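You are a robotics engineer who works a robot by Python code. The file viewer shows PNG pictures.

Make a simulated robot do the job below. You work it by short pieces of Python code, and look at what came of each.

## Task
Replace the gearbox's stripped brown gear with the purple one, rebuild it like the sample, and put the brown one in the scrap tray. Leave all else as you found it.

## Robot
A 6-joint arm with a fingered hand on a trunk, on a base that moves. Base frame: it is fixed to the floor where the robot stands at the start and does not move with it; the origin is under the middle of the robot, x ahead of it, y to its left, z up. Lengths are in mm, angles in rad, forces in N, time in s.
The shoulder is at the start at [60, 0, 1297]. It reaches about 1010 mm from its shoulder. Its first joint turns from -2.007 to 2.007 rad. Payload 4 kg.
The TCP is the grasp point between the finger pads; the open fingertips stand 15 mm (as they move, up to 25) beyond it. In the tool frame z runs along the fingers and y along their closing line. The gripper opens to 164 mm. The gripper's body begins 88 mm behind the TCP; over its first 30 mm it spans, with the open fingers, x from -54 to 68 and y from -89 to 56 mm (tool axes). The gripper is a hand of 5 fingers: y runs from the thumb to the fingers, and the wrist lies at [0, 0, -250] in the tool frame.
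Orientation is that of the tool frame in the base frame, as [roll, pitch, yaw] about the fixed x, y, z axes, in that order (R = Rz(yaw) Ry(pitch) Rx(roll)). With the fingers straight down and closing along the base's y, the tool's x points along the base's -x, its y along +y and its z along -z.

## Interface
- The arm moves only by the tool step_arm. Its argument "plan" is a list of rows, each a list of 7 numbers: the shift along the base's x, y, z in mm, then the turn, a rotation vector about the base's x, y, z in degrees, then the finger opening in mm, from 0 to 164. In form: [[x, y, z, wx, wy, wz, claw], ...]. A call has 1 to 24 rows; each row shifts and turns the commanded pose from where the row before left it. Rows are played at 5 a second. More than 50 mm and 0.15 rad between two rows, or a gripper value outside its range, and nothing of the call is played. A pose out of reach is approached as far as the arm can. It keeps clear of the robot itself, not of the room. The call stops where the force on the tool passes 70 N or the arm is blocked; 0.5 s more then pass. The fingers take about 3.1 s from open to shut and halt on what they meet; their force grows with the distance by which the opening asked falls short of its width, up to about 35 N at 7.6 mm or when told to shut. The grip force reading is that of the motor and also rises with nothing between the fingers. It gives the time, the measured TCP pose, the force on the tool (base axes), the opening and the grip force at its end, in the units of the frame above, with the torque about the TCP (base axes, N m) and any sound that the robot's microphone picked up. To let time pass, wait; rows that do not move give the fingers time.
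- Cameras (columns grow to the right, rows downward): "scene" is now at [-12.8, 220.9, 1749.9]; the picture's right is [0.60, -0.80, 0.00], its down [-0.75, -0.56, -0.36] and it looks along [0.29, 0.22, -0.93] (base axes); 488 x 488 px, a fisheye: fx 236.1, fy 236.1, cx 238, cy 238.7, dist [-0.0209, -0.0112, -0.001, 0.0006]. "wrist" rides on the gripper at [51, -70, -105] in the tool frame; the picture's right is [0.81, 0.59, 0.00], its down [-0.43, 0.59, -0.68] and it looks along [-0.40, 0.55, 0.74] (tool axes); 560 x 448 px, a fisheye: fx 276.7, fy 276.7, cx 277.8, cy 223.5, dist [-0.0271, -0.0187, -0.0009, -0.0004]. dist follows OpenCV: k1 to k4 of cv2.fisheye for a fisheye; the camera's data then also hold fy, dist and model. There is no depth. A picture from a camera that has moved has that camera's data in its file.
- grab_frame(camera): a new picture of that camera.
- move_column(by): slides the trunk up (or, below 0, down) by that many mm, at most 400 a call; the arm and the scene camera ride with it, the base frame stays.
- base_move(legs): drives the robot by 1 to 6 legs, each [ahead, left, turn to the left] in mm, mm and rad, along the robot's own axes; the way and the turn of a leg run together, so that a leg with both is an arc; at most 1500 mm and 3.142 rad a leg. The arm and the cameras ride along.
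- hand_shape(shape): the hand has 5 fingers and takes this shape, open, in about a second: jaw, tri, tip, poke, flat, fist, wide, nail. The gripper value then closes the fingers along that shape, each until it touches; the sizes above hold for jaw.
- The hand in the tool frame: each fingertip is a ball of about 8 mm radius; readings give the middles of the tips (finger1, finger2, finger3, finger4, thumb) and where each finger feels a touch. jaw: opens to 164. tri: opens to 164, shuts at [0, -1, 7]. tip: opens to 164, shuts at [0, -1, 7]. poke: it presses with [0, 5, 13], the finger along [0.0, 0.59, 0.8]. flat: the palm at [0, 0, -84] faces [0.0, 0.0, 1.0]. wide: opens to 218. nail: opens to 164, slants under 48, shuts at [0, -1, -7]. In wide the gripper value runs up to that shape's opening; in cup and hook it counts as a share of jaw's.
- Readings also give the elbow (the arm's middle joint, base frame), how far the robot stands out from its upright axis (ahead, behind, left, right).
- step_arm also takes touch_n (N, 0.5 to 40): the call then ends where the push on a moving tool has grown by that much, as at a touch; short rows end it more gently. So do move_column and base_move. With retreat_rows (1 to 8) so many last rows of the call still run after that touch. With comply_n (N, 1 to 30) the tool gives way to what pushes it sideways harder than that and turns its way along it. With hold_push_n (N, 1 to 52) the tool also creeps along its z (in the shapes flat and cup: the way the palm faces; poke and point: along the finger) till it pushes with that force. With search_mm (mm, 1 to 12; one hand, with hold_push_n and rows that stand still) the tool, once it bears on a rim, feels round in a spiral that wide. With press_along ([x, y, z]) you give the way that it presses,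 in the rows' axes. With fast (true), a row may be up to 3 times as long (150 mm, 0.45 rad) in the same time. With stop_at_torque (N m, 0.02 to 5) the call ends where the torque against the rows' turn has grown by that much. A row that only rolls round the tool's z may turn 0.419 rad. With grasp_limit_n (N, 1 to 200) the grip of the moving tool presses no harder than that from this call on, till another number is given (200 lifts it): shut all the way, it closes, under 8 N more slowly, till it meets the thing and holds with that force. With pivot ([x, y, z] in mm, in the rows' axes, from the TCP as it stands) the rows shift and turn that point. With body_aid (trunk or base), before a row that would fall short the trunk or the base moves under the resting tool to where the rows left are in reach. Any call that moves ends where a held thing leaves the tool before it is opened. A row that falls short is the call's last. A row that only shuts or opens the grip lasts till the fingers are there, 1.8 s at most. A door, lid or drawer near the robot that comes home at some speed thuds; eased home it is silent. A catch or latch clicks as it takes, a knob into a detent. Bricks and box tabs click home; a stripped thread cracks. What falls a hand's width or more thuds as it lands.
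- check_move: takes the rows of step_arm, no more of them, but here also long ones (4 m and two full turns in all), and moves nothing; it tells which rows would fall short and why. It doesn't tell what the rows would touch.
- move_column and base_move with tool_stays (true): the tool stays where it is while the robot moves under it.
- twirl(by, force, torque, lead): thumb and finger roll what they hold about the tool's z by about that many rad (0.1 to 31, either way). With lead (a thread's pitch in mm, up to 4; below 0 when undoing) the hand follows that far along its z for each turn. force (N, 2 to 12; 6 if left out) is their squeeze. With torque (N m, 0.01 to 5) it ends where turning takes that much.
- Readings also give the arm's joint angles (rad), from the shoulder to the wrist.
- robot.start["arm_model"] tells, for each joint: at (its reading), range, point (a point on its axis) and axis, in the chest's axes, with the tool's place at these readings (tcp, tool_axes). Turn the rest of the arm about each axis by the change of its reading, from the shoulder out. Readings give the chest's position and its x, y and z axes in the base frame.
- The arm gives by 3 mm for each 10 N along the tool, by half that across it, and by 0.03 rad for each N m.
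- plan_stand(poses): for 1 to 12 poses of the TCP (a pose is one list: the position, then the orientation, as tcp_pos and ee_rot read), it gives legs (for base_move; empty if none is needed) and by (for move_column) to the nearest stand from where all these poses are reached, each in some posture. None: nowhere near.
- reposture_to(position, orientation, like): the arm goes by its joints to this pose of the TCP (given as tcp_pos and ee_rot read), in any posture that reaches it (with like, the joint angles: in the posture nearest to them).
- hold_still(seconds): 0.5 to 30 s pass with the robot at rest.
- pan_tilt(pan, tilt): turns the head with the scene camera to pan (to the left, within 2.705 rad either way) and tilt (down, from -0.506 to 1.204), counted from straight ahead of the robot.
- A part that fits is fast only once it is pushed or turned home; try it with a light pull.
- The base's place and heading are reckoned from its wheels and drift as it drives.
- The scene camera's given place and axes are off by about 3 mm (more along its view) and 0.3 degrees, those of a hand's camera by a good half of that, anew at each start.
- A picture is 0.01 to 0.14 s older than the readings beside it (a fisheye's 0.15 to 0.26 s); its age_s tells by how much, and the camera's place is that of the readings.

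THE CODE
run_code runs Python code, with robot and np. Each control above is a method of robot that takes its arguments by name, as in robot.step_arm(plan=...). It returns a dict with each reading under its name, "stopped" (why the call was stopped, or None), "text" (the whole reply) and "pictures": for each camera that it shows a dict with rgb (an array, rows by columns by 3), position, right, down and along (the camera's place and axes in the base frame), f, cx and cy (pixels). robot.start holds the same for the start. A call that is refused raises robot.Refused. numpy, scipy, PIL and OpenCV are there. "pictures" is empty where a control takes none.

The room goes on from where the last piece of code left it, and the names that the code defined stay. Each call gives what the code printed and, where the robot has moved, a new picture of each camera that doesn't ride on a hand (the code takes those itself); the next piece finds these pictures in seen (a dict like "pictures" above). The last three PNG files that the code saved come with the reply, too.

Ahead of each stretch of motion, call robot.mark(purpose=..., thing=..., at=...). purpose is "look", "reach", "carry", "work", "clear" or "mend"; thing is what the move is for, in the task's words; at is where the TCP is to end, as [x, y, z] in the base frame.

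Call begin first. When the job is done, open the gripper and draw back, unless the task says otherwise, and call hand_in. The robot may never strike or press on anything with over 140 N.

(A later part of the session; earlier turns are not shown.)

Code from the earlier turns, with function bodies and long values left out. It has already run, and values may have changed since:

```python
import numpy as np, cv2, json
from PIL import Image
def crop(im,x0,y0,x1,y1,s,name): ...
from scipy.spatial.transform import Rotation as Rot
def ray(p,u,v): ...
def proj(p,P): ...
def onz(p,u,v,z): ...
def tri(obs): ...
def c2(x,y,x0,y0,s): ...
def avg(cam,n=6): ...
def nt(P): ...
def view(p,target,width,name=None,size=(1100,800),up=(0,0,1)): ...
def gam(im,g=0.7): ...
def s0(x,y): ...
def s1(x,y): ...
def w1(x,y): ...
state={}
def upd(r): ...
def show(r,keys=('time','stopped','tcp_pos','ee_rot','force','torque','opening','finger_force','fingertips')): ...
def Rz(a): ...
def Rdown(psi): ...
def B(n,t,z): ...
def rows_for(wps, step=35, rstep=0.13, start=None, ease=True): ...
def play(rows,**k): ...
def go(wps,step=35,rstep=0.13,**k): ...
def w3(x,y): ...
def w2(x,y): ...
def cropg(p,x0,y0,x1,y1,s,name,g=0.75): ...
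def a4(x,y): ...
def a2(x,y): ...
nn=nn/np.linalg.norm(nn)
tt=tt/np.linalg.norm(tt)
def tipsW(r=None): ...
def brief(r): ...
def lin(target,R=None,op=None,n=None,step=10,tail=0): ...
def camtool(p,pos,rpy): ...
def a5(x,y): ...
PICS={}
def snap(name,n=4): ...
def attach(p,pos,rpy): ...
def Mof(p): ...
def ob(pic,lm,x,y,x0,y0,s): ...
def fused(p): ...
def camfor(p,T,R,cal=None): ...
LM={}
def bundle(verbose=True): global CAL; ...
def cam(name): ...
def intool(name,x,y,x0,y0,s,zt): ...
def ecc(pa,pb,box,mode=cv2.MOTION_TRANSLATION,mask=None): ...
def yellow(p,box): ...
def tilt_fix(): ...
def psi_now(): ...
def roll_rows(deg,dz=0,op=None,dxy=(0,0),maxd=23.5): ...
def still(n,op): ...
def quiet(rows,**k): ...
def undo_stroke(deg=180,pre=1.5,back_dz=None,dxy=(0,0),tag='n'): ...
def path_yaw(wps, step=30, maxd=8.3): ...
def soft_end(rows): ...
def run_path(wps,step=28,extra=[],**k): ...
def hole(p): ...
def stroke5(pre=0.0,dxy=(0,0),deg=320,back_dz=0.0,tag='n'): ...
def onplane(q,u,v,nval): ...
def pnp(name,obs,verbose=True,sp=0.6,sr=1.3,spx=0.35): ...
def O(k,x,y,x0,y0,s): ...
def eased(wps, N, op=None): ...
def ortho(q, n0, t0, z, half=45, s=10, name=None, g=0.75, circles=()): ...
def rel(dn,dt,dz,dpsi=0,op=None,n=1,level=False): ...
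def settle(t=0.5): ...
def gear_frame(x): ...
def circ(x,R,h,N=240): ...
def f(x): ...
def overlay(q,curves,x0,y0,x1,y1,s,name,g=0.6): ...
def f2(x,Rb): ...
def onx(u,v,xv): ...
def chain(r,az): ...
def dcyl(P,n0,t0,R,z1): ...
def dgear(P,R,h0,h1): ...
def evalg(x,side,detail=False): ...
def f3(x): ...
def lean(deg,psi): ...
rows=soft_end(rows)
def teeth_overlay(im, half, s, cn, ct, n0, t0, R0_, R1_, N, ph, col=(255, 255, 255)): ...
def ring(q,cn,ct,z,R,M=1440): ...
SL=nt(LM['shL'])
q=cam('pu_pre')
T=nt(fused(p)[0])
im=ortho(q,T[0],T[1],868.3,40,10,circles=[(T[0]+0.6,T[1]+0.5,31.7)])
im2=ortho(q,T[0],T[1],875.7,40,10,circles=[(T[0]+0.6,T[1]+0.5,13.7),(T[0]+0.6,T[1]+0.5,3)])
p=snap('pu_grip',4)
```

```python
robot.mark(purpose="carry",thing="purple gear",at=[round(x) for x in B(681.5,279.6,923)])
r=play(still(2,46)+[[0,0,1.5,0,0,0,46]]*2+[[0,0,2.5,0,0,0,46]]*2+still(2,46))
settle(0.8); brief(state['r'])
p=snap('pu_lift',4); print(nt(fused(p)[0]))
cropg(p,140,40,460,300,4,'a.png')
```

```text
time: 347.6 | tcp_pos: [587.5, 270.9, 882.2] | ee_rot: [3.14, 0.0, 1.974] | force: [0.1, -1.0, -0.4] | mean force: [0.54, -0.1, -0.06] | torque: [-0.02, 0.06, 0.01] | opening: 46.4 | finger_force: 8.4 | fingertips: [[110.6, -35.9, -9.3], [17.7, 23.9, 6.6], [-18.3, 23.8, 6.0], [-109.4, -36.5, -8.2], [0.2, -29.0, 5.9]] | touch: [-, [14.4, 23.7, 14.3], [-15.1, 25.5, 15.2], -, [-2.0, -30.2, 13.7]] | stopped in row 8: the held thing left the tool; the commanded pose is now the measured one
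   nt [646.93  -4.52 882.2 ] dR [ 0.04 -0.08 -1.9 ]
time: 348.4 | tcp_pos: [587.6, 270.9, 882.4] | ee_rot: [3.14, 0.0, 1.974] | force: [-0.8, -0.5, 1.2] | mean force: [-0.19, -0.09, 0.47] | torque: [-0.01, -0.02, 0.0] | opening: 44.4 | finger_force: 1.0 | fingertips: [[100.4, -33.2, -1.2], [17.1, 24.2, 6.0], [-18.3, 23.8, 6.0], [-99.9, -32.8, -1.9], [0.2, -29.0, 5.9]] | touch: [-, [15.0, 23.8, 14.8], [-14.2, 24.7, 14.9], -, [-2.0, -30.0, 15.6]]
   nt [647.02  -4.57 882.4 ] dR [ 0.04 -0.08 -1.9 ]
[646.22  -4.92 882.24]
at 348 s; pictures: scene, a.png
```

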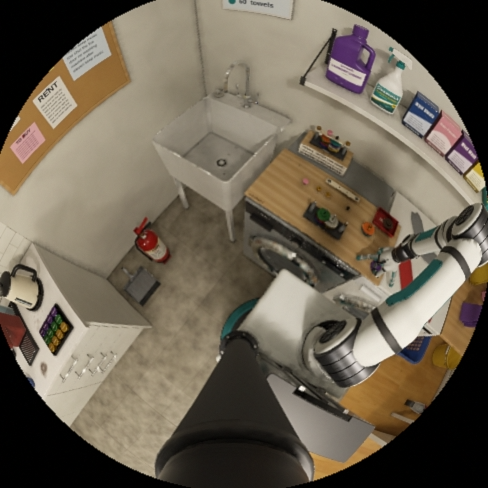

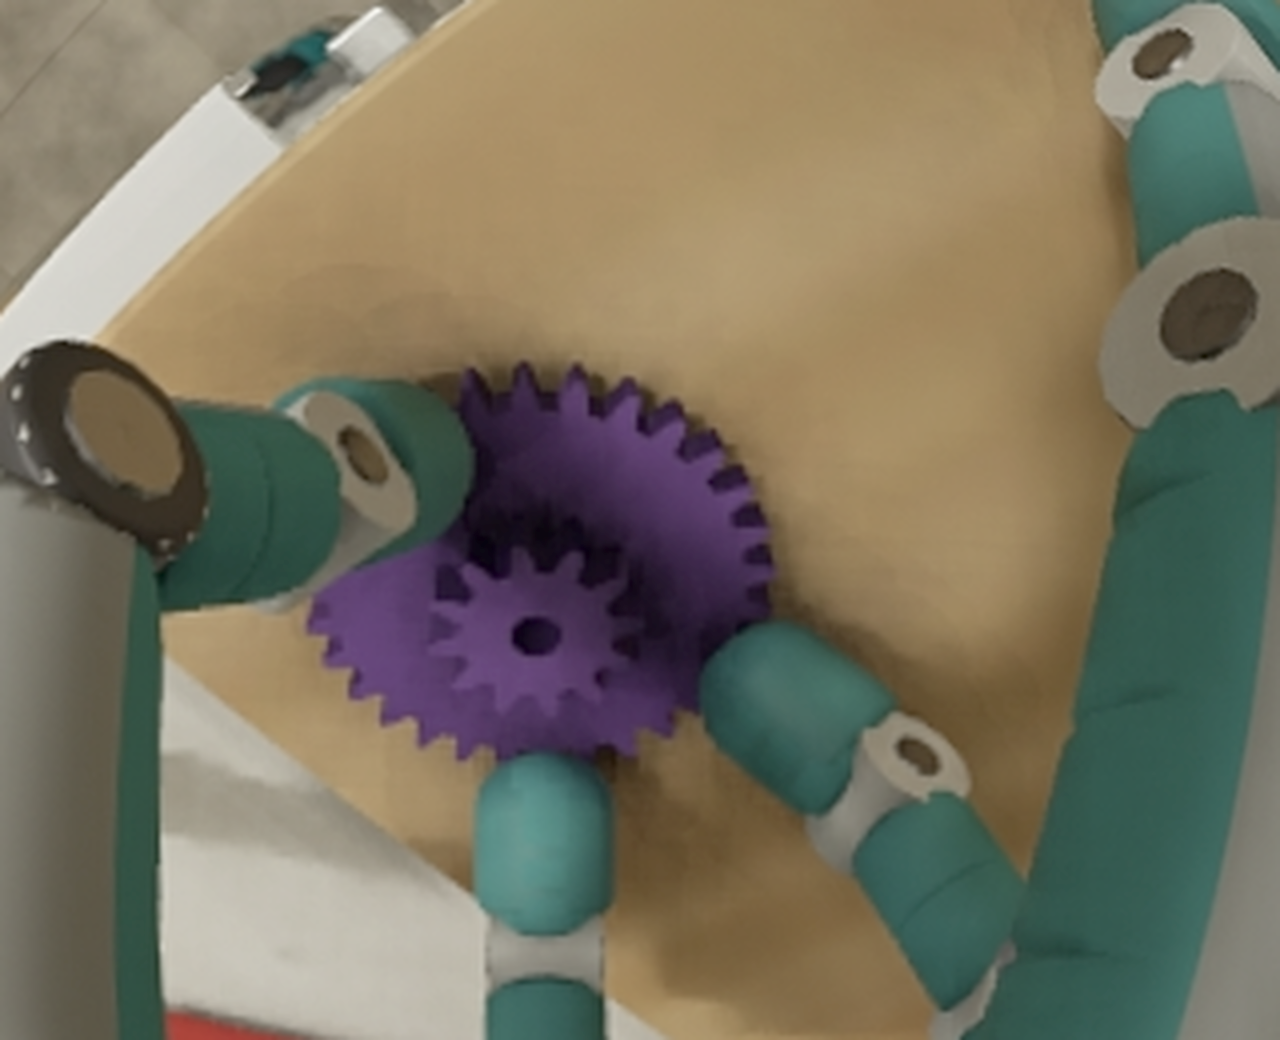

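```python
robot.mark(purpose="mend",thing="purple gear",at=[587,270,890])
r=play([[0,0,6,0,0,0,52],[0,0,8,0,0,0,60]])
r=upd(robot.hand_shape(shape='nail')); state['open']=r['opening']; brief(r)
r=play([[0,0,0,0,0,0,56],[0,0,0,0,0,0,48],[0,0,0,0,0,0,44],[0,0,0,0,0,0,40]]+still(1,40))
settle(); brief(state['r'])
p=snap('pu_nail0',4); print(nt(fused(p)[0])); print(tipsW())
cropg(p,140,40,460,300,4,'a.png')
```

```text
time: 349.3 | tcp_pos: [587.4, 270.1, 895.3] | ee_rot: [3.14, 0.0, 1.974] | force: [0.3, -0.6, 0.2] | torque: [0.03, 0.0, -0.02] | opening: 58.0 | finger_force: 0.0 | fingertips: [[110.4, -35.9, -8.5], [21.7, 30.7, 6.9], [-21.9, 30.6, 6.6], [-112.6, -36.0, -9.6], [-0.5, -37.4, 7.3]]
   nt [646.5   -5.21 895.3 ] dR [ 0.04 -0.08 -1.9 ]
time: 350.2 | tcp_pos: [587.5, 269.8, 895.8] | ee_rot: [3.14, 0.0, 1.974] | force: [-0.2, -0.2, -0.1] | torque: [0.02, -0.03, 0.01] | opening: 152.8 | finger_force: 0.1 | fingertips: [[110.7, -35.9, -7.3], [52.2, 70.9, 7.1], [-50.7, 70.5, 7.4], [-112.6, -36.0, -9.6], [0.9, -89.0, 6.2]]
   nt [646.47  -5.52 895.8 ] dR [ 0.04 -0.08 -1.9 ]
time: 354.9 | tcp_pos: [587.5, 269.8, 895.8] | ee_rot: [3.14, 0.0, 1.974] | force: [0.2, 0.6, 0.3] | mean force: [-0.04, -0.11, 0.12] | torque: [0.01, -0.02, -0.01] | opening: 40.4 | finger_force: 0.2 | fingertips: [[113.1, -37.1, -10.9], [17.1, 23.4, -6.9], [-16.8, 23.7, -7.2], [-113.0, -37.5, -11.3], [-0.1, -29.1, -6.4]]
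   nt [646.47  -5.52 895.8 ] dR [ 0.04 -0.08 -1.9 ]
time: 355.4 | tcp_pos: [587.5, 269.8, 895.8] | ee_rot: [3.14, 0.0, 1.974] | force: [-0.4, -0.3, -0.4] | mean force: [0.05, -0.2, -0.12] | torque: [-0.01, -0.02, 0.0] | opening: 40.3 | finger_force: 0.0 | fingertips: [[113.1, -37.1, -10.9], [17.1, 23.4, -6.9], [-16.8, 23.7, -7.2], [-113.0, -37.5, -11.3], [-0.1, -29.1, -6.4]]
   nt [646.47  -5.52 895.8 ] dR [ 0.04 -0.08 -1.9 ]
[646.41  -4.55 896.65]
[[ 613.42  108.84  906.64]
 [ 670.45   10.73  902.74]
 [ 669.54  -23.16  903.04]
 [ 604.92 -117.1   907.04]
 [ 617.37   -4.58  902.15]]
at 355 s; pictures: scene, a.png
```

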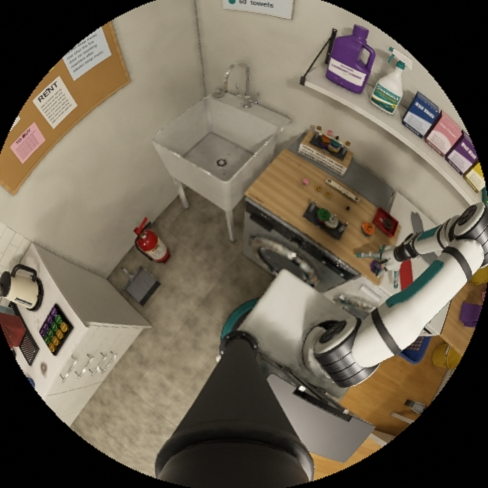

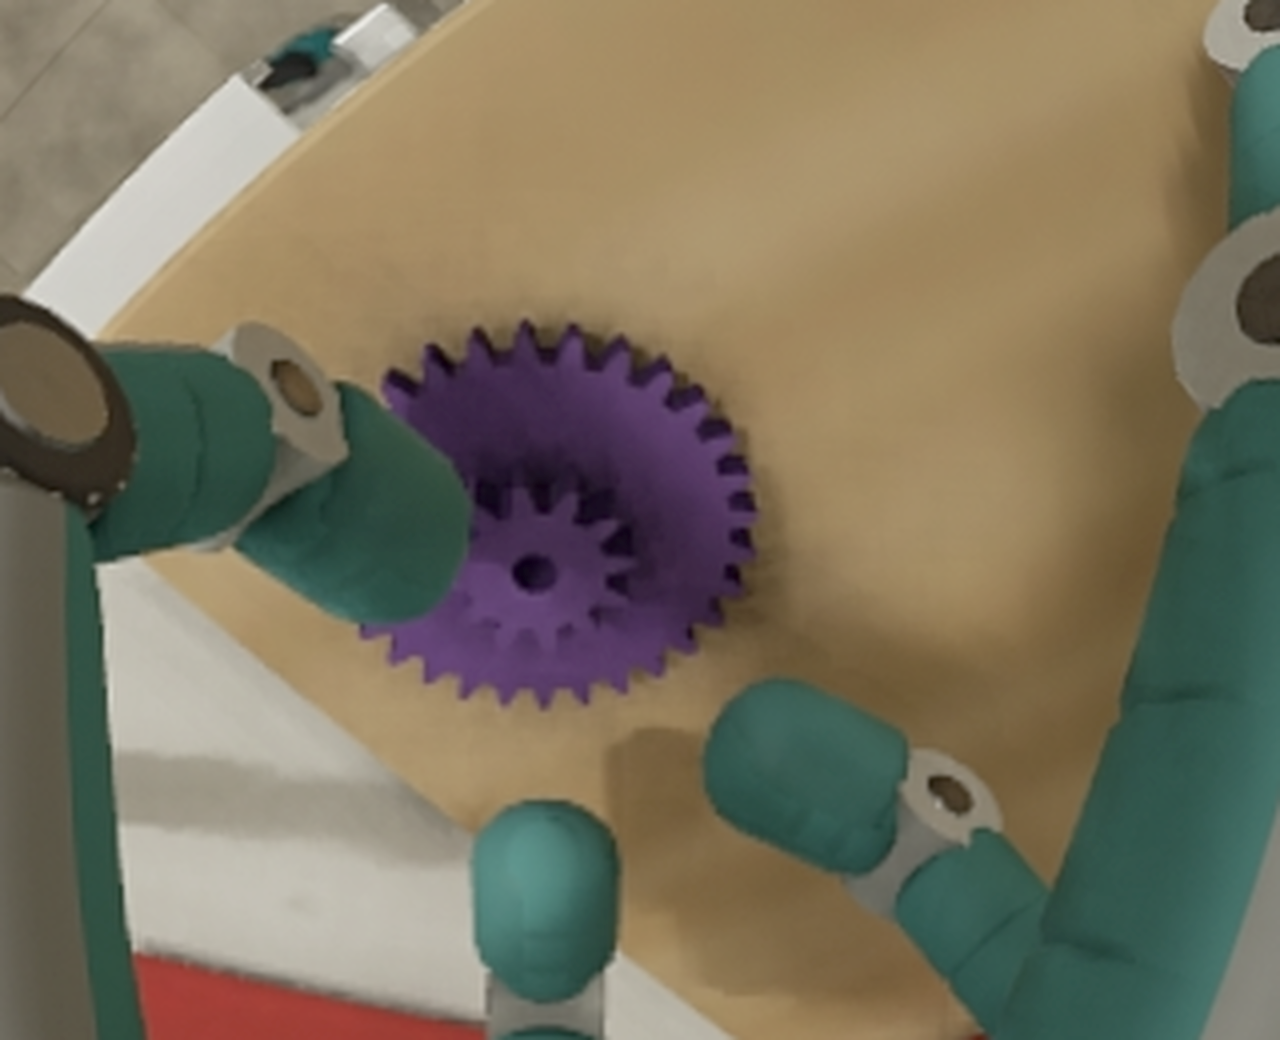

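```python
h=intool('pu_nail0',535,573,140,40,4,896.3-875.3); dW=nt(state['R']@np.array([h[0]-0.5,h[1]-0.6,0])); print(h,dW)
r=play(rel(dW[0]*0.75,dW[1]*0.75,-12,0,35,2)+rel(0,0,-6,0,35))
r=play([[0,0,-1.2,0,0,0,35]]*12,touch_n=2.2)
settle()
p=snap('pu_nail1',4); print(nt(fused(p)[0])); print(tipsW())
cropg(p,140,40,460,300,4,'a.png')
```

```text
[-1.69 -0.05 21.  ] [-0.73 -2.16 -0.  ]
time: 356.5 | tcp_pos: [586.3, 267.4, 878.1] | ee_rot: [3.14, 0.0, 1.974] | force: [-0.2, -0.4, -0.8] | torque: [-0.02, -0.02, -0.03] | opening: 34.3 | finger_force: 0.0 | fingertips: [[108.7, -34.7, -6.5], [14.7, 20.1, -6.9], [-15.0, 20.3, -7.6], [-109.9, -35.9, -8.4], [0.0, -25.6, -6.7]]
   nt [644.36  -7.18 878.1 ] dR [ 0.04 -0.08 -1.9 ]
time: 359.1 | tcp_pos: [588.6, 268.5, 868.0] | ee_rot: [3.14, 0.0, 1.974] | force: [0.2, -0.3, -0.1] | torque: [0.0, 0.0, -0.01] | opening: 34.4 | finger_force: 0.1 | fingertips: [[112.9, -36.9, -11.5], [15.7, 21.3, -7.9], [-15.0, 20.3, -7.6], [-112.3, -36.7, -9.5], [-0.6, -26.3, -7.0]] | stopped in row 11: the force on the tool changed by as much as was asked; the commanded pose now lies on the row's line, as far along as the tool got
   nt [646.91  -7.16 868.  ] dR [ 0.04 -0.08 -1.9 ]
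[646.32  -6.37 868.33]
[[ 613.97  107.03  879.44]
 [ 668.65    7.81  875.93]
 [ 666.56  -22.84  875.63]
 [ 606.1  -118.03  877.44]
 [ 620.5    -6.78  874.96]]
at 360 s; pictures: scene, a.png
```

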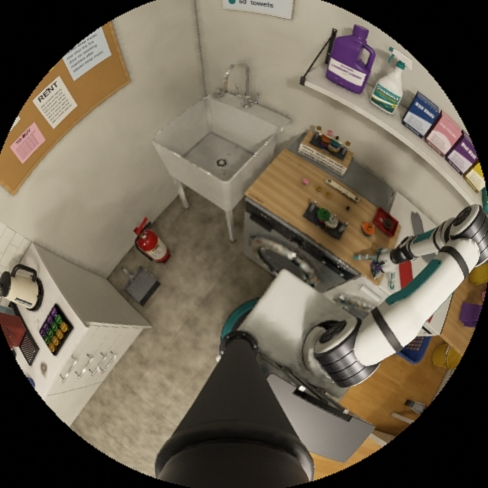

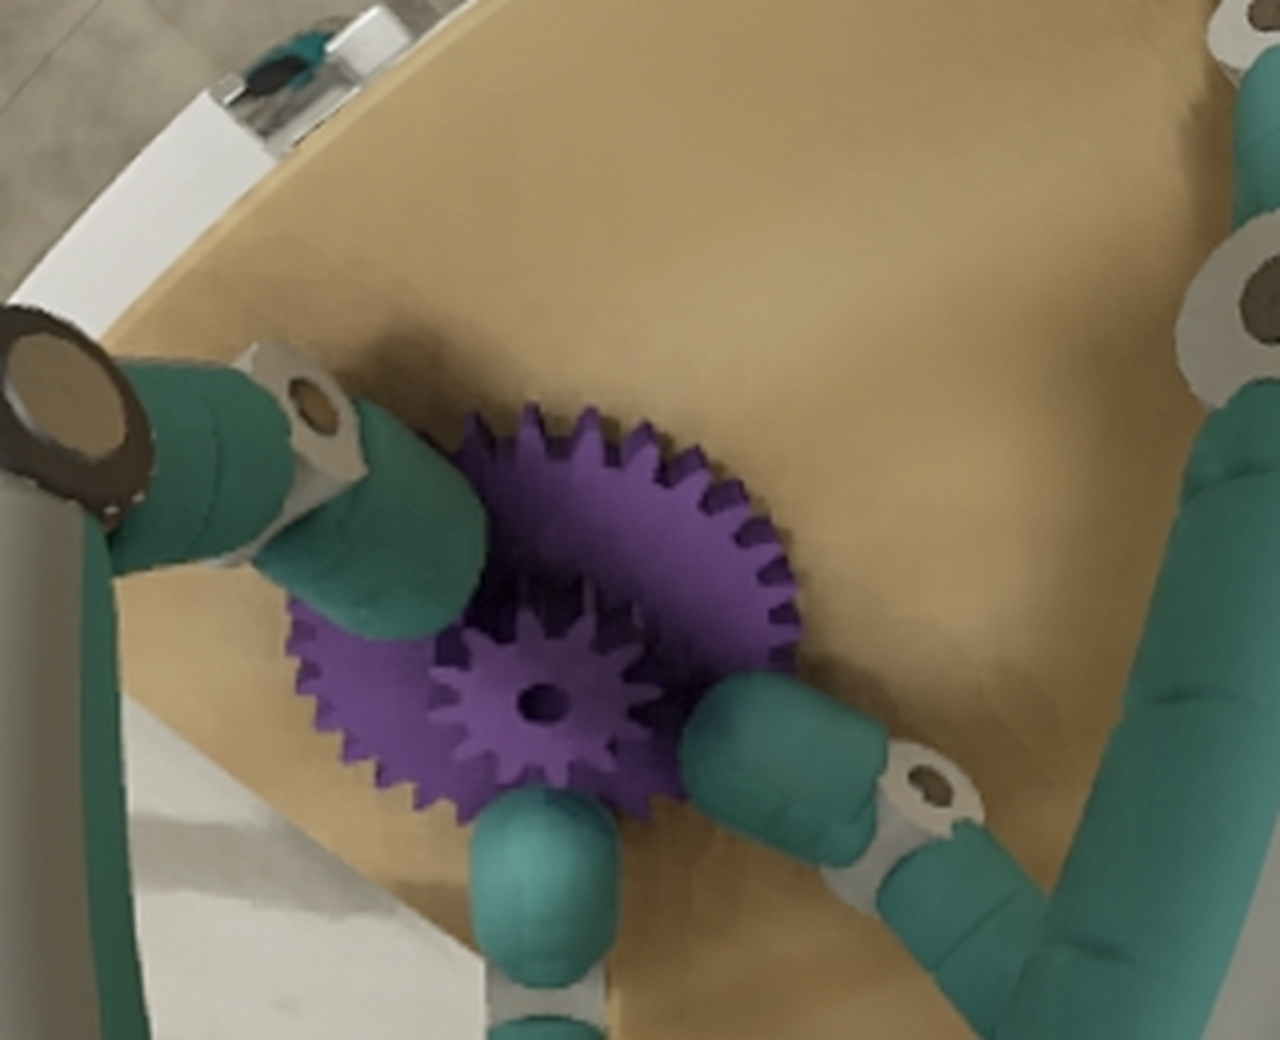

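```python
r=play(still(2,35)+still(6,0),hold_push_n=3,grasp_limit_n=7)
settle(0.8); brief(state['r'])
p=snap('pu_nail2',4); print(nt(fused(p)[0])); print(tipsW())
cropg(p,140,40,460,300,4,'a.png')
```

```text
time: 361.7 | tcp_pos: [586.4, 268.9, 867.9] | ee_rot: [3.14, 0.0, 1.974] | force: [-0.3, -0.2, 2.0] | mean force: [0.11, -0.17, 2.23] | torque: [0.03, 0.06, -0.01] | opening: 20.3 | finger_force: 6.6 | fingertips: [[100.5, -32.8, -2.2], [10.2, 12.8, -7.6], [-10.0, 13.3, -7.9], [-100.1, -33.3, -0.9], [-0.8, -17.9, -8.8]] | touch: [[100.6, -33.5, 5.9], [7.6, 8.2, -7.1], [-8.1, 9.8, -6.7], -, [-0.1, -12.1, -6.4]]
   nt [645.09  -5.87 867.9 ] dR [ 0.04 -0.08 -1.9 ]
time: 362.5 | tcp_pos: [586.9, 269.9, 869.0] | ee_rot: [3.141, -0.008, 1.973] | force: [-0.8, 0.9, 3.0] | mean force: [-0.36, 0.63, 2.18] | torque: [0.24, 0.22, 0.0] | opening: 19.9 | finger_force: 6.3 | fingertips: [[98.1, -31.9, 0.3], [10.2, 12.8, -7.6], [-10.0, 13.3, -7.9], [-92.2, -29.9, 2.7], [-0.8, -17.9, -8.8]] | touch: [[97.6, -32.4, 7.0], [7.6, 8.5, -7.3], [-7.3, 7.5, -7.5], -, [0.1, -12.5, -8.2]]
   nt [645.97  -5.17 869.  ] dR [ 0.43  0.16 -1.96]
[645.52  -4.53 868.57]
[[617.7   94.03 869.47]
 [659.13   4.49 876.69]
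 [658.88 -15.72 876.83]
 [612.69 -96.19 865.54]
 [628.04  -5.38 877.78]]
at 363 s; pictures: scene, a.png
```

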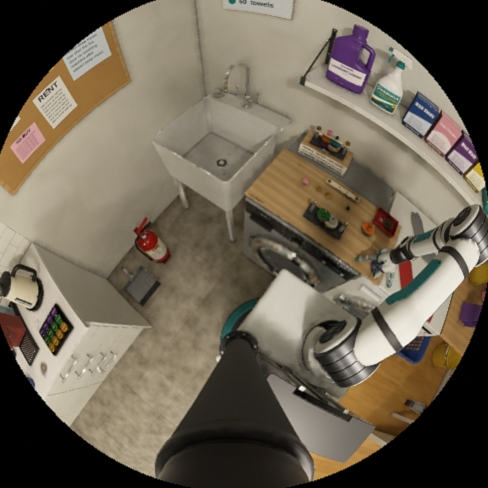

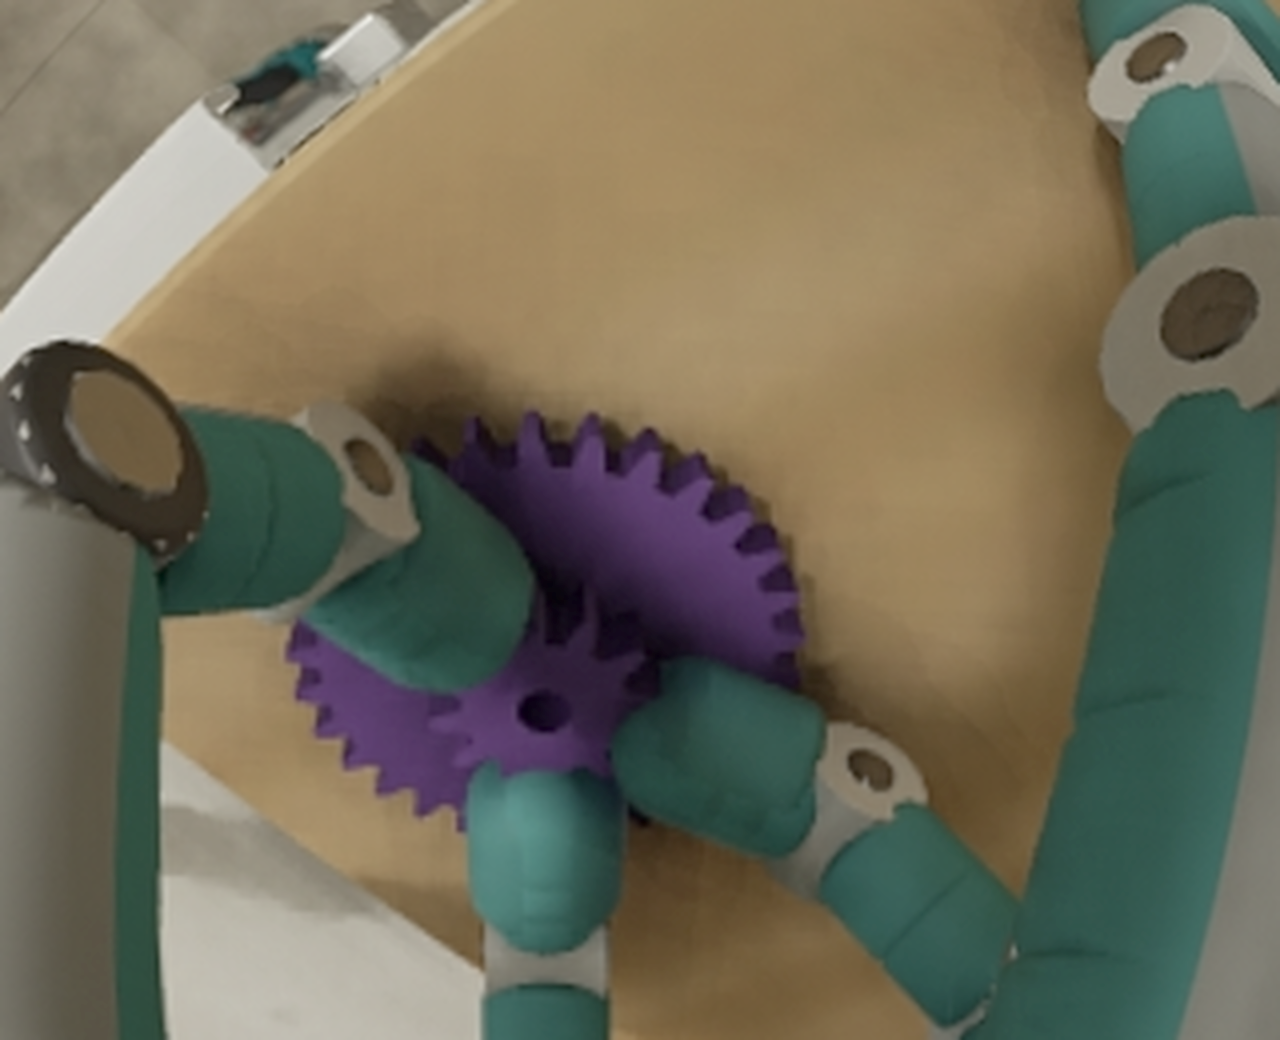

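```python
robot.mark(purpose="carry",thing="purple gear",at=[round(x) for x in B(681.5,279.6,915)])
r=play([[0,0,3,0,0,0,0],[0,0,5,0,0,0,0],[0,0,6,0,0,0,0]]+still(1,0))
settle(1.0); brief(state['r'])
p=snap('pu_nail3',6); print(nt(fused(p)[0])); print(tipsW())
cropg(p,190,120,370,280,7,'a.png',0.55)
```

```text
time: 363.6 | tcp_pos: [587.1, 269.6, 881.2] | ee_rot: [3.134, 0.001, 1.974] | force: [0.7, 0.2, -0.3] | torque: [0.02, 0.0, -0.01] | opening: 19.9 | finger_force: 7.0 | fingertips: [[90.0, -29.1, 4.8], [10.2, 12.8, -7.6], [-10.0, 13.3, -7.9], [-90.7, -29.1, 4.7], [-0.8, -17.9, -8.8]] | touch: [-, [6.9, 7.5, -8.4], [-7.0, 8.6, -8.2], -, [0.2, -12.0, -7.5]]
   nt [646.02  -5.53 881.2 ] dR [ 0.12 -0.42 -1.9 ]
time: 364.6 | tcp_pos: [587.2, 269.6, 881.1] | ee_rot: [3.134, 0.001, 1.974] | force: [0.7, -0.1, -0.8] | mean force: [0.07, 0.16, -0.11] | torque: [0.0, -0.05, -0.02] | opening: 19.9 | finger_force: 6.9 | fingertips: [[90.0, -29.1, 4.8], [10.2, 12.8, -7.6], [-10.0, 13.3, -7.9], [-90.7, -29.1, 4.7], [-0.8, -17.9, -8.8]] | touch: [-, [6.1, 7.6, -7.9], [-7.1, 7.7, -8.7], -, [-0.7, -12.4, -7.8]]
   nt [646.11  -5.57 881.1 ] dR [ 0.12 -0.42 -1.9 ]
[645.54  -5.2  881.11]
[[620.29  85.41 875.99]
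 [659.21   4.17 888.79]
 [658.98 -16.03 889.11]
 [613.81 -95.18 876.27]
 [628.13  -5.72 889.76]]
at 365 s; pictures: scene, a.png
```

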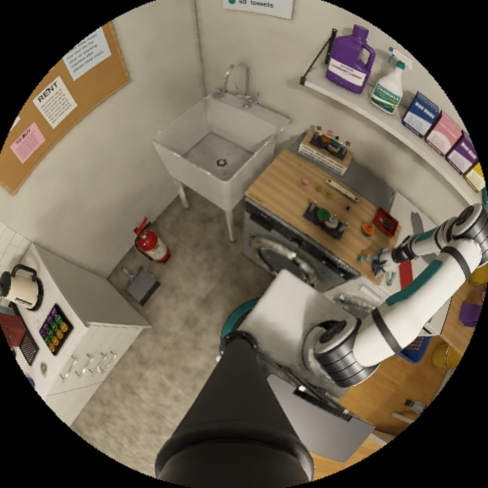

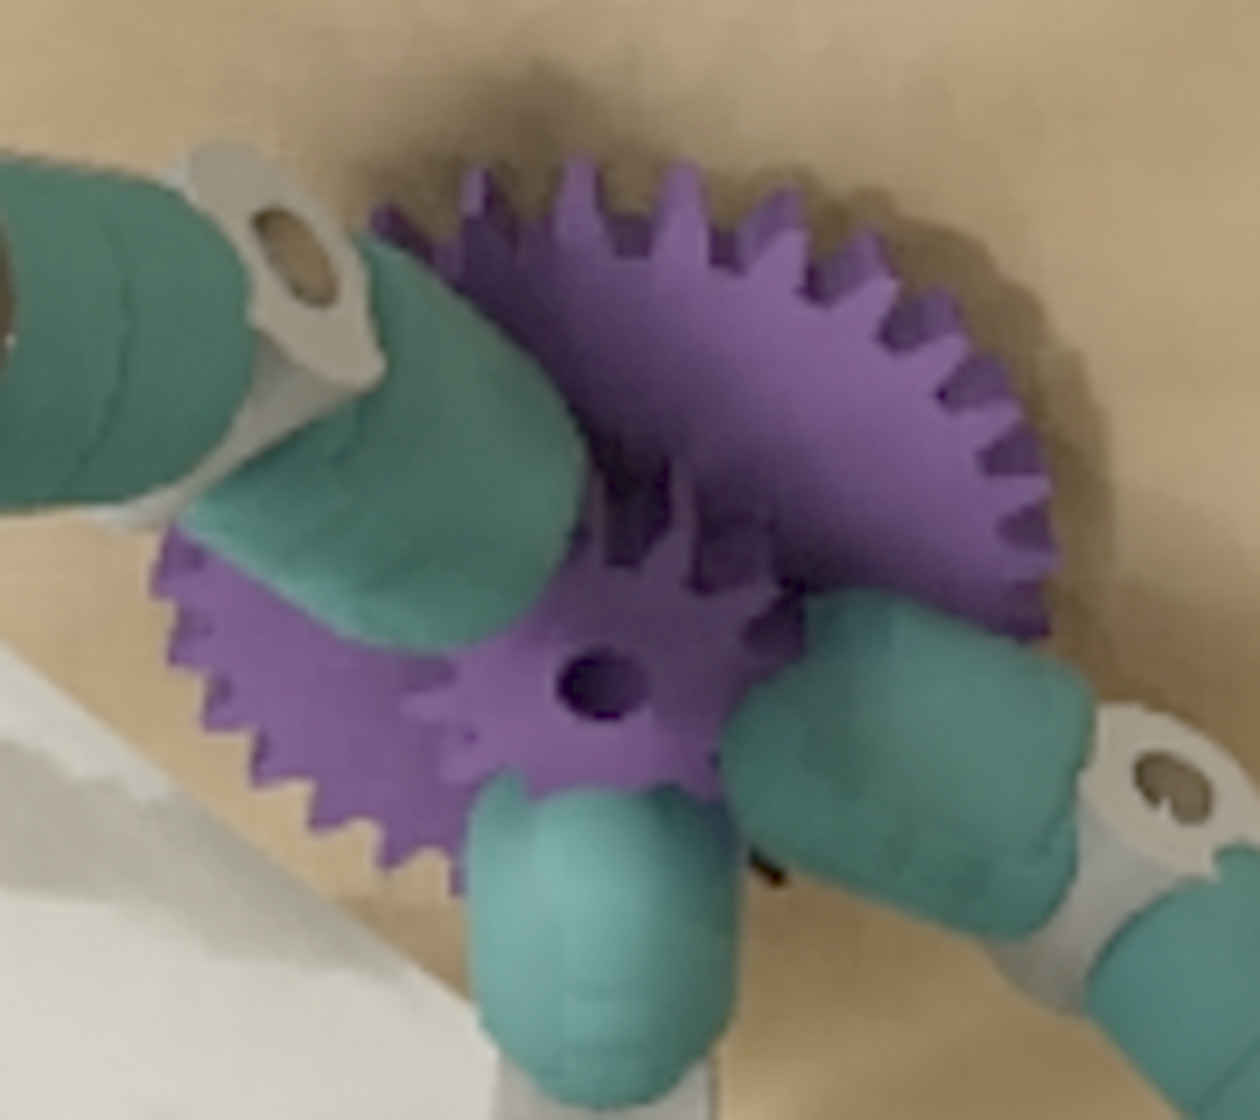

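```python
def gear_poly(N,Rr,Rt,wr,wt,ph):
    pts=[]
    for k in range(N):
        a0=ph+2*np.pi*k/N
        for R,w in ((Rr,-wr),(0.5*(Rr+Rt),-(0.55*wr+0.5*wt)),(Rt,-wt),(Rt,wt),(0.5*(Rr+Rt),0.55*wr+0.5*wt),(Rr,wr)):
            an=a0+w/R; pts.append((R*np.cos(an),R*np.sin(an)))
    return np.array(pts)
def render_gear(q,frame,ph,box,S=4,Rt=31.8,th=6.6):
    # frame: origin = middle of wheel's top face, ex, ey, up
    o,ex,ey,up=frame; x0,y0,x1,y1=box
    im=np.zeros(((y1-y0)*S,(x1-x0)*S),np.uint8)
    P=gear_poly(30,27.5,Rt,1.9,0.55,ph); P3=o+P[:,:1]*ex+P[:,1:]*ey
    A=((proj(q,P3)-[x0,y0]+0.5)*S-0.5); Bm=((proj(q,P3-th*up)-[x0,y0]+0.5)*S-0.5)
    I=lambda m: np.round(m*64).astype(np.int32)
    cv2.fillPoly(im,[I(A)],255,cv2.LINE_8,6); cv2.fillPoly(im,[I(Bm)],255,cv2.LINE_8,6)
    for i in range(len(A)):
        j=(i+1)%len(A); cv2.fillConvexPoly(im,I(np.array([A[i],A[j],Bm[j],Bm[i]])),255,cv2.LINE_8,6)
    im=cv2.resize(im.astype(np.float32)/255,(x1-x0,y1-y0),interpolation=cv2.INTER_AREA)
    return cv2.GaussianBlur(im,(0,0),0.8)
def tool_frame(x):
    R=Rot.from_rotvec([np.radians(x[3]),np.radians(x[4]),0]).as_matrix()
    return np.array(x[:3],float),R[:,0],-R[:,1],-R[:,2]     # angles count CCW seen from above, from the tool's x
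def alpha_of(p,kind):
    c=p['rgb'].astype(np.float32)+2; R,G,Bc=c[...,0],c[...,1],c[...,2]; s=R+G+Bc
    finger=((G-R)/s>0.035)|((np.abs(R-G)/s<0.03)&(np.abs(G-Bc)/s<0.04))
    if kind=='purple': f=(Bc-G)/s; al=np.clip((f+0.07)/0.21,0,1)
    if kind=='orange': f=(R-G)/s; al=np.clip((f-0.11)/0.2,0,1)
    if kind=='teal': f=(G-R)/s; al=np.clip((f+0.07)/0.3,0,1)
    return al,finger
def fit_held(name,kind,x0,hole=None,hh=7.3,excl=(),box=(195,125,360,262),show=None):
    p=PICS[name]; q=camfor(p,np.zeros(3),np.eye(3)); al,fg=alpha_of(p,kind)
    bx0,by0,bx1,by1=box; ok=np.ones(al.shape,np.uint8)
    if kind!='teal': ok[cv2.dilate(cv2.morphologyEx(fg.astype(np.uint8),cv2.MORPH_OPEN,np.ones((4,4))),np.ones((7,7)))>0]=0
    for poly in excl: cv2.fillPoly(ok,[np.array(poly,np.int32)],0)
    A=al[by0:by1,bx0:bx1]; Wt=ok[by0:by1,bx0:bx1].astype(np.float32)
    def res(x):
        fr=tool_frame(x); m=render_gear(q,fr,np.radians(x[5]),box)
        r_=((m-A)*Wt).ravel()
        if hole is not None: r_=np.r_[r_,(proj(q,fr[0]+hh*fr[3])-hole)*3]
        return r_
    best=None
    for ph in np.arange(0,12,1.5):
        x=np.r_[x0[:5],ph]; c_=(res(x)**2).sum()
        if best is None or c_<best[0]: best=(c_,x)
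    x=best[1].copy(); st=np.array([0.15,0.15,0.2,0.4,0.4,0.3])
    for it in range(14):
        r0=res(x); J=np.array([(res(x+np.eye(6)[i]*st[i])-res(x-np.eye(6)[i]*st[i]))/(2*st[i]) for i in range(6)]).T
        w=1/np.maximum(1,np.abs(r0)/0.35); w[-2:]=1
        dx=-np.linalg.solve((J.T*w)@J+1e-2*np.eye(6),(J.T*w)@r0); x+=np.clip(dx,-1.5,1.5)*0.9
    fr=tool_frame(x); x[5]%=12
    print(name,'wheel top',x[:3],'tilt',x[3:5],'phase %.1f'%x[5],'bottom hole',fr[0]-6.8*fr[3],'cost %.1f'%(res(x)**2).sum(), '' if hole is None else proj(q,fr[0]+hh*fr[3])-hole)
    if show:
        m=render_gear(q,fr,np.radians(x[5]),box)
        vis=np.dstack([m,A,A])*(0.4+0.6*Wt[...,None]); Image.fromarray(cv2.resize((vis*255).astype(np.uint8),None,fx=6,fy=6,interpolation=cv2.INTER_NEAREST)).save(show)
    return x
XP=fit_held('pu_nail3','purple',[0,0,-0.7,0,0],hole=np.array(c2(604,684,190,120,7)),show='a.png')
XG=fit_held('pu_pre','purple',[0.7,1.4,9.5,0,0],hole=np.array(c2(557,658,140,40,4)),show='b.png')
```

```text
pu_nail3 wheel top [ 0.55 -0.67 -2.28] tilt [1.8  0.79] phase 8.5 bottom hole [ 0.65 -0.89  4.52] cost 188.0 [ 0.11 -0.09]
pu_pre wheel top [0.97 1.07 8.76] tilt [1.15 0.32] phase 8.1 bottom hole [ 1.01  0.94 15.56] cost 49.2 [-0.12  0.02]
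at 365 s; pictures: a.png, b.png
```

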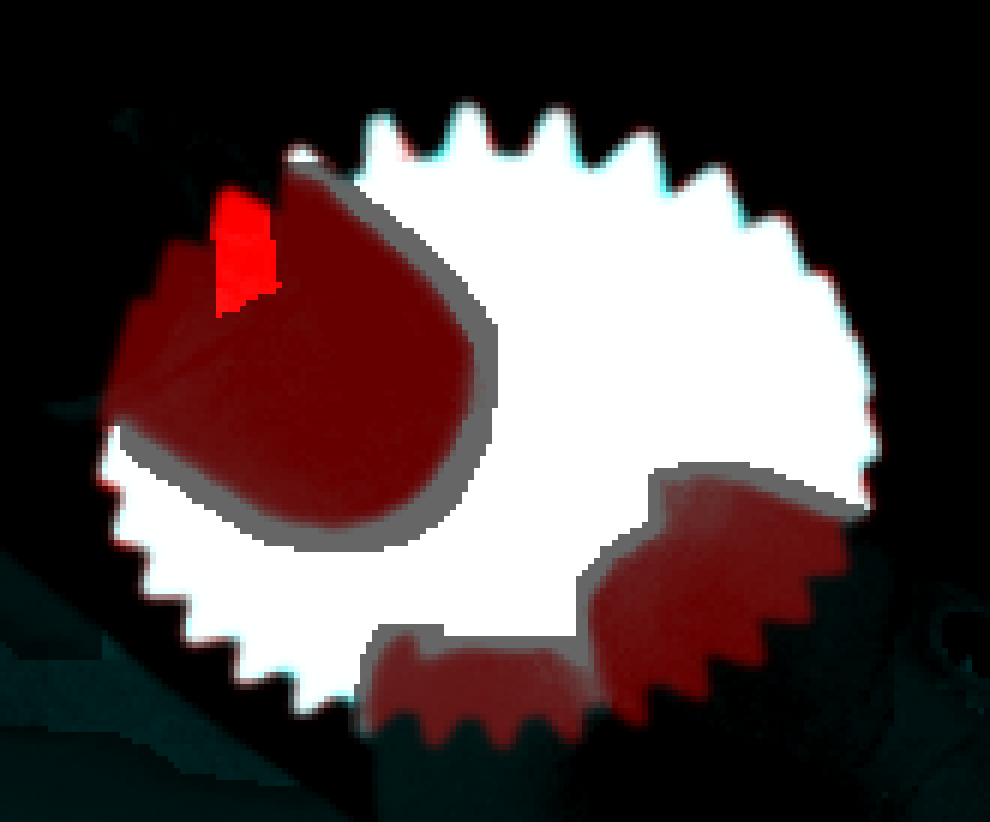

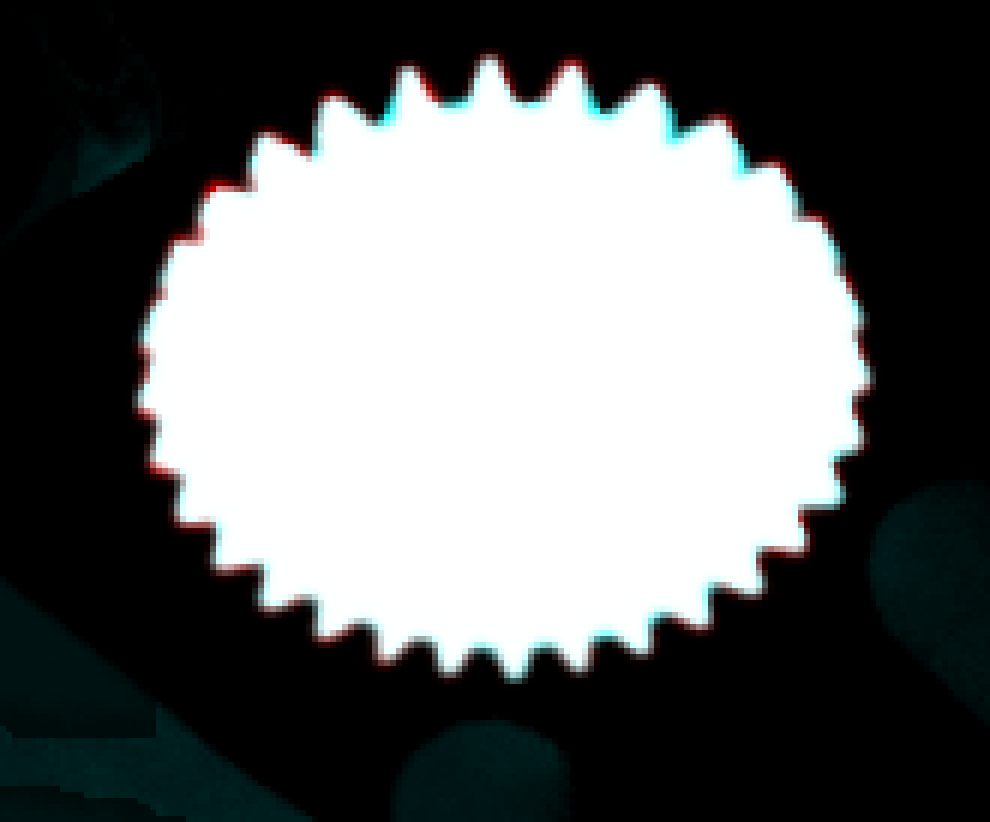

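```python
_rg=render_gear
GP=dict(Rt=31.8,th=6.6,Rr=27.5,wr=1.9,wt=0.55)
def render_gear(q,frame,ph,box,S=4):
    o,ex,ey,up=frame; x0,y0,x1,y1=box
    im=np.zeros(((y1-y0)*S,(x1-x0)*S),np.uint8)
    P=gear_poly(30,GP['Rr'],GP['Rt'],GP['wr'],GP['wt'],ph); P3=o+P[:,:1]*ex+P[:,1:]*ey
    A=((proj(q,P3)-[x0,y0]+0.5)*S-0.5); Bm=((proj(q,P3-GP['th']*up)-[x0,y0]+0.5)*S-0.5)
    I=lambda m: np.round(m*64).astype(np.int32)
    cv2.fillPoly(im,[I(A)],255,cv2.LINE_8,6); cv2.fillPoly(im,[I(Bm)],255,cv2.LINE_8,6)
    for i in range(len(A)):
        j=(i+1)%len(A); cv2.fillConvexPoly(im,I(np.array([A[i],A[j],Bm[j],Bm[i]])),255,cv2.LINE_8,6)
    im=cv2.resize(im.astype(np.float32)/255,(x1-x0,y1-y0),interpolation=cv2.INTER_AREA)
    return cv2.GaussianBlur(im,(0,0),0.8)
for th,hh,Rt,Rr in [(6.6,7.3,32,27.7),(7,7.3,32,27.7),(7,7,32,27.7),(6,7.3,32,27.7),(7,7.3,32,28),(7,7.5,31.8,27.8)]:
    GP.update(th=th,Rt=Rt,Rr=Rr); print(th,hh,Rt,Rr)
    fit_held('pu_pre','purple',[0.7,1.4,9.5,0,0],hole=np.array(c2(557,658,140,40,4)),hh=hh)
```

```text
6.6 7.3 32 27.7
pu_pre wheel top [0.68 1.47 9.42] tilt [1.11 0.36] phase 8.2 bottom hole [ 0.73  1.34 16.22] cost 48.1 [-0.14 -0.04]
7 7.3 32 27.7
pu_pre wheel top [0.61 1.57 9.42] tilt [1.37 0.57] phase 8.2 bottom hole [ 0.67  1.41 16.22] cost 51.4 [-0.15  0.21]
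7 7 32 27.7
pu_pre wheel top [0.6 1.6 9.4] tilt [1.44 0.57] phase 8.2 bottom hole [ 0.67  1.43 16.19] cost 51.4 [-0.13 -0.09]
6 7.3 32 27.7
pu_pre wheel top [0.82 1.28 9.29] tilt [0.85 0.19] phase 8.2 bottom hole [ 0.84  1.18 16.09] cost 49.8 [-0.15 -0.3 ]
7 7.3 32 28
pu_pre wheel top [0.58 1.64 9.49] tilt [1.6  0.61] phase 8.1 bottom hole [ 0.66  1.44 16.28] cost 46.4 [-0.09  0.27]
7 7.5 31.8 27.8
pu_pre wheel top [0.86 1.26 8.92] tilt [1.55 0.48] phase 8.1 bottom hole [ 0.91  1.08 15.72] cost 49.1 [-0.05  0.5 ]
at 365 s; pictures: none, as the robot has not moved
```

```python
GP.update(th=6.4,Rt=32,Rr=27.7)
XP=fit_held('pu_nail3','purple',[0,0,-1.5,0,0],hole=np.array(c2(604,684,190,120,7)),hh=7.4)
rows=eased([(B(647,5,940),-67.2,0),(B(660,130,984),-67.5,0),(B(680,265,984),-67.7,0),(B(681.5,279.3,968),-67.7,0)],16)
w=tilt_fix()
for r_ in rows: r_[3]+=w[0]*0.7/len(rows); r_[4]+=w[1]*0.7/len(rows)
r=play(rows); settle()
p=snap('pu_hover',6); print(nt(fused(p)[0])); print(tipsW())
cropg(p,140,20,460,300,4,'a.png')
```

```text
pu_nail3 wheel top [ 0.27 -0.29 -1.59] tilt [1.59 0.65] phase 8.5 bottom hole [ 0.35 -0.48  5.21] cost 188.5 [ 0.1 -0.2]
time: 368.3 | tcp_pos: [499.0, 542.2, 967.5] | ee_rot: [-3.14, 0.0, 1.966] | force: [0.1, 0.1, 0.3] | torque: [0.0, 0.0, 0.02] | opening: 19.8 | finger_force: 7.3 | fingertips: [[90.0, -29.1, 4.8], [10.2, 12.8, -7.6], [-10.0, 13.3, -7.9], [-90.7, -29.1, 4.7], [-0.8, -17.9, -8.8]] | touch: [-, [7.7, 8.4, -8.1], [-6.4, 8.4, -7.5], -, [0.5, -11.9, -7.8]]
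   nt [682.15 278.66 967.5 ] dR [-0.04  0.08 -2.36]
[681.25 279.32 967.67]
[[657.94 370.49 962.49]
 [695.72 288.66 974.9 ]
 [695.17 268.46 975.26]
 [648.57 190.04 963.13]
 [664.5  279.27 976.3 ]]
at 369 s; pictures: scene, a.png
```

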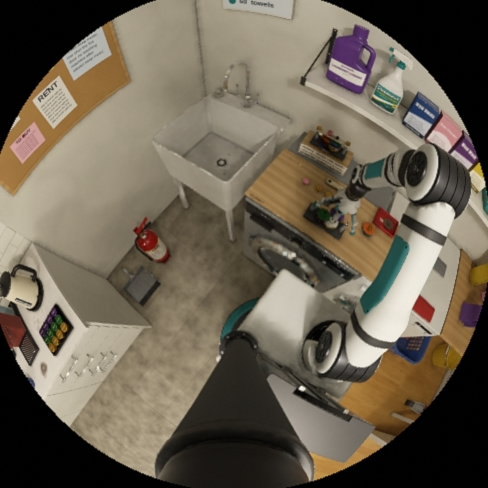

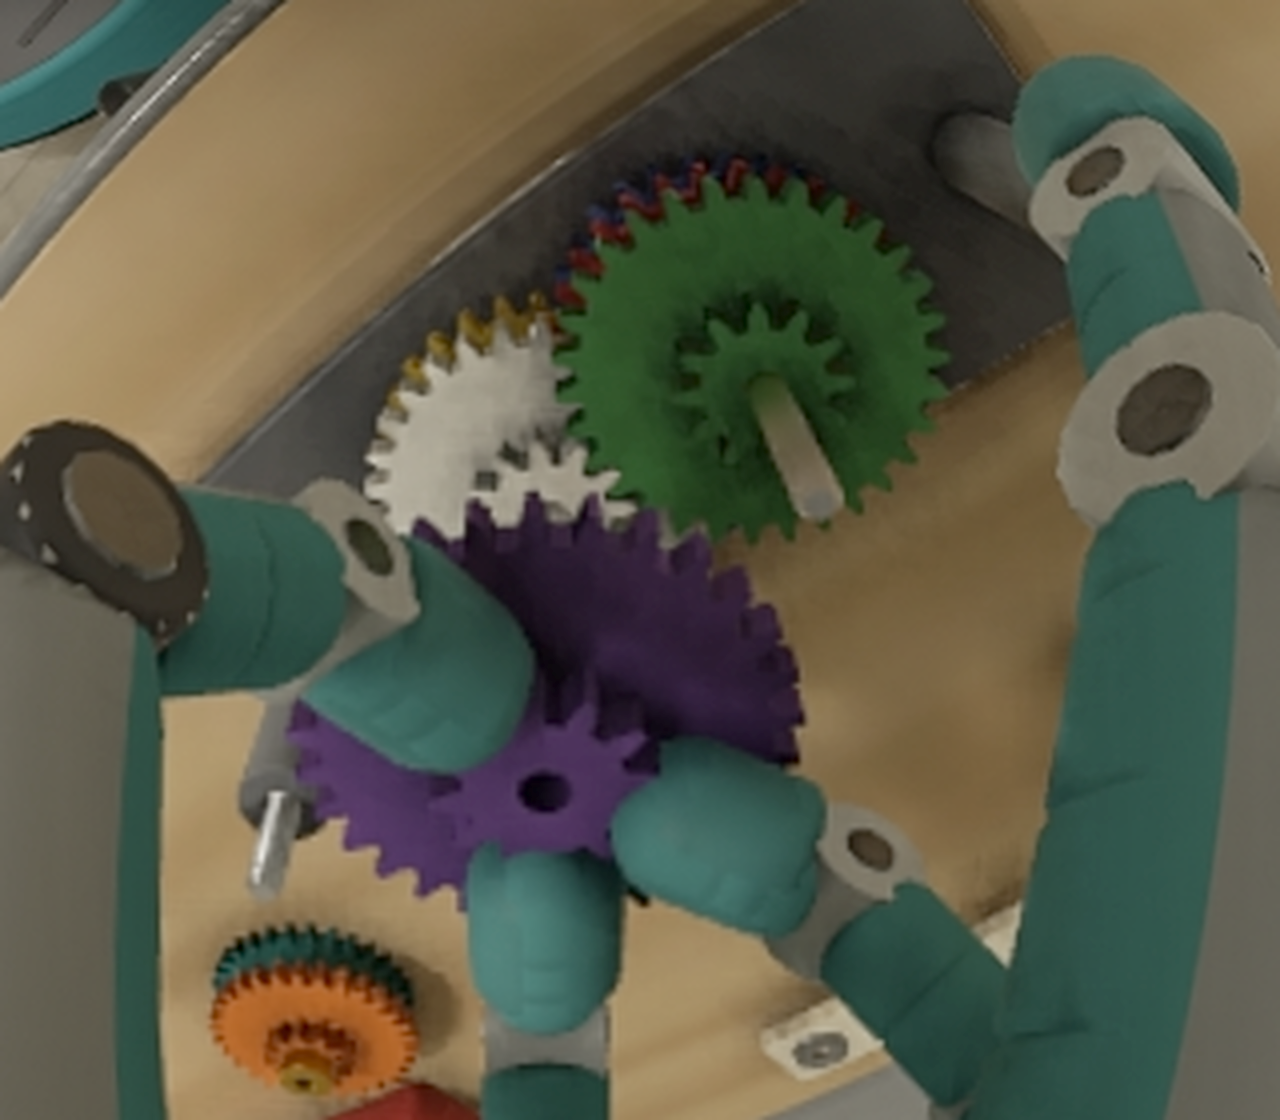

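```python
def gray(p): return cv2.GaussianBlur(p['rgb'].astype(np.float32)@np.array([0.4,0.4,0.2],np.float32),(0,0),0.6)
def track(ref,new,P,hw=7,nrm=np.array([0,0,1.]),q0=None):
    # where the 3D point P (as seen in picture ref) lies in picture new; local planar patch, gain and offset free
    qa=cam(ref); qb=q0 or camfor(PICS[new],*fused(PICS[new]))
    u=proj(qb,P); U,V=np.meshgrid(np.arange(-hw,hw+1),np.arange(-hw,hw+1))
    e=[]
    for du,dv in ((1,0),(0,1)):
        d=ray(qb,u[0]+du,u[1]+dv); X=qb['position']+d*((P-qb['position'])@nrm)/(d@nrm); e.append(proj(qa,X)-proj(qa,P))
    ma=(proj(qa,P)+U[...,None]*e[0]+V[...,None]*e[1]).astype(np.float32)
    A=cv2.remap(PICS[ref]['rgb'].astype(np.float32),ma[...,0],ma[...,1],cv2.INTER_CUBIC); A=A-A.mean((0,1)); A/=np.linalg.norm(A)
    G=PICS[new]['rgb'].astype(np.float32)
    from scipy.ndimage import map_coordinates
    def ncc(d):
        Bp=np.dstack([map_coordinates(G[...,k],[u[1]+d[1]+V,u[0]+d[0]+U],order=1) for k in range(3)]); Bp=Bp-Bp.mean((0,1)); return (A*Bp).sum()/np.linalg.norm(Bp)
    best=max(((ncc((i,j)),i,j) for i in range(-7,8) for j in range(-7,8))); d=np.array(best[1:],float)
    for st in (0.5,0.25,0.12,0.06):
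        best=max(((ncc(d+st*np.array([i,j])),i,j) for i in (-1,0,1) for j in (-1,0,1))); d=d+st*np.array(best[1:])
    return u+d,best[0]
def relpose(ref,new,pts,minc=0.85,sp=0.9,sr=1.5,hw=7):
    obs=[]
    for k,P in pts.items():
        uv,c_=track(ref,new,P,hw)
        if c_>minc: LM['_'+k]=P; obs.append(('_'+k,*uv))
        else: print('  weak',k,round(c_,2))
    return pnp(new,obs,sp=sp,sr=sr,spx=0.25)
def onref(ref,x,y,x0,y0,s,z): return onz(cam(ref),*c2(x,y,x0,y0,s),z)
cropg(PICS['bw_fell2'],140,20,460,300,4,'a.png')
```

```text
at 369 s; pictures: a.png
```

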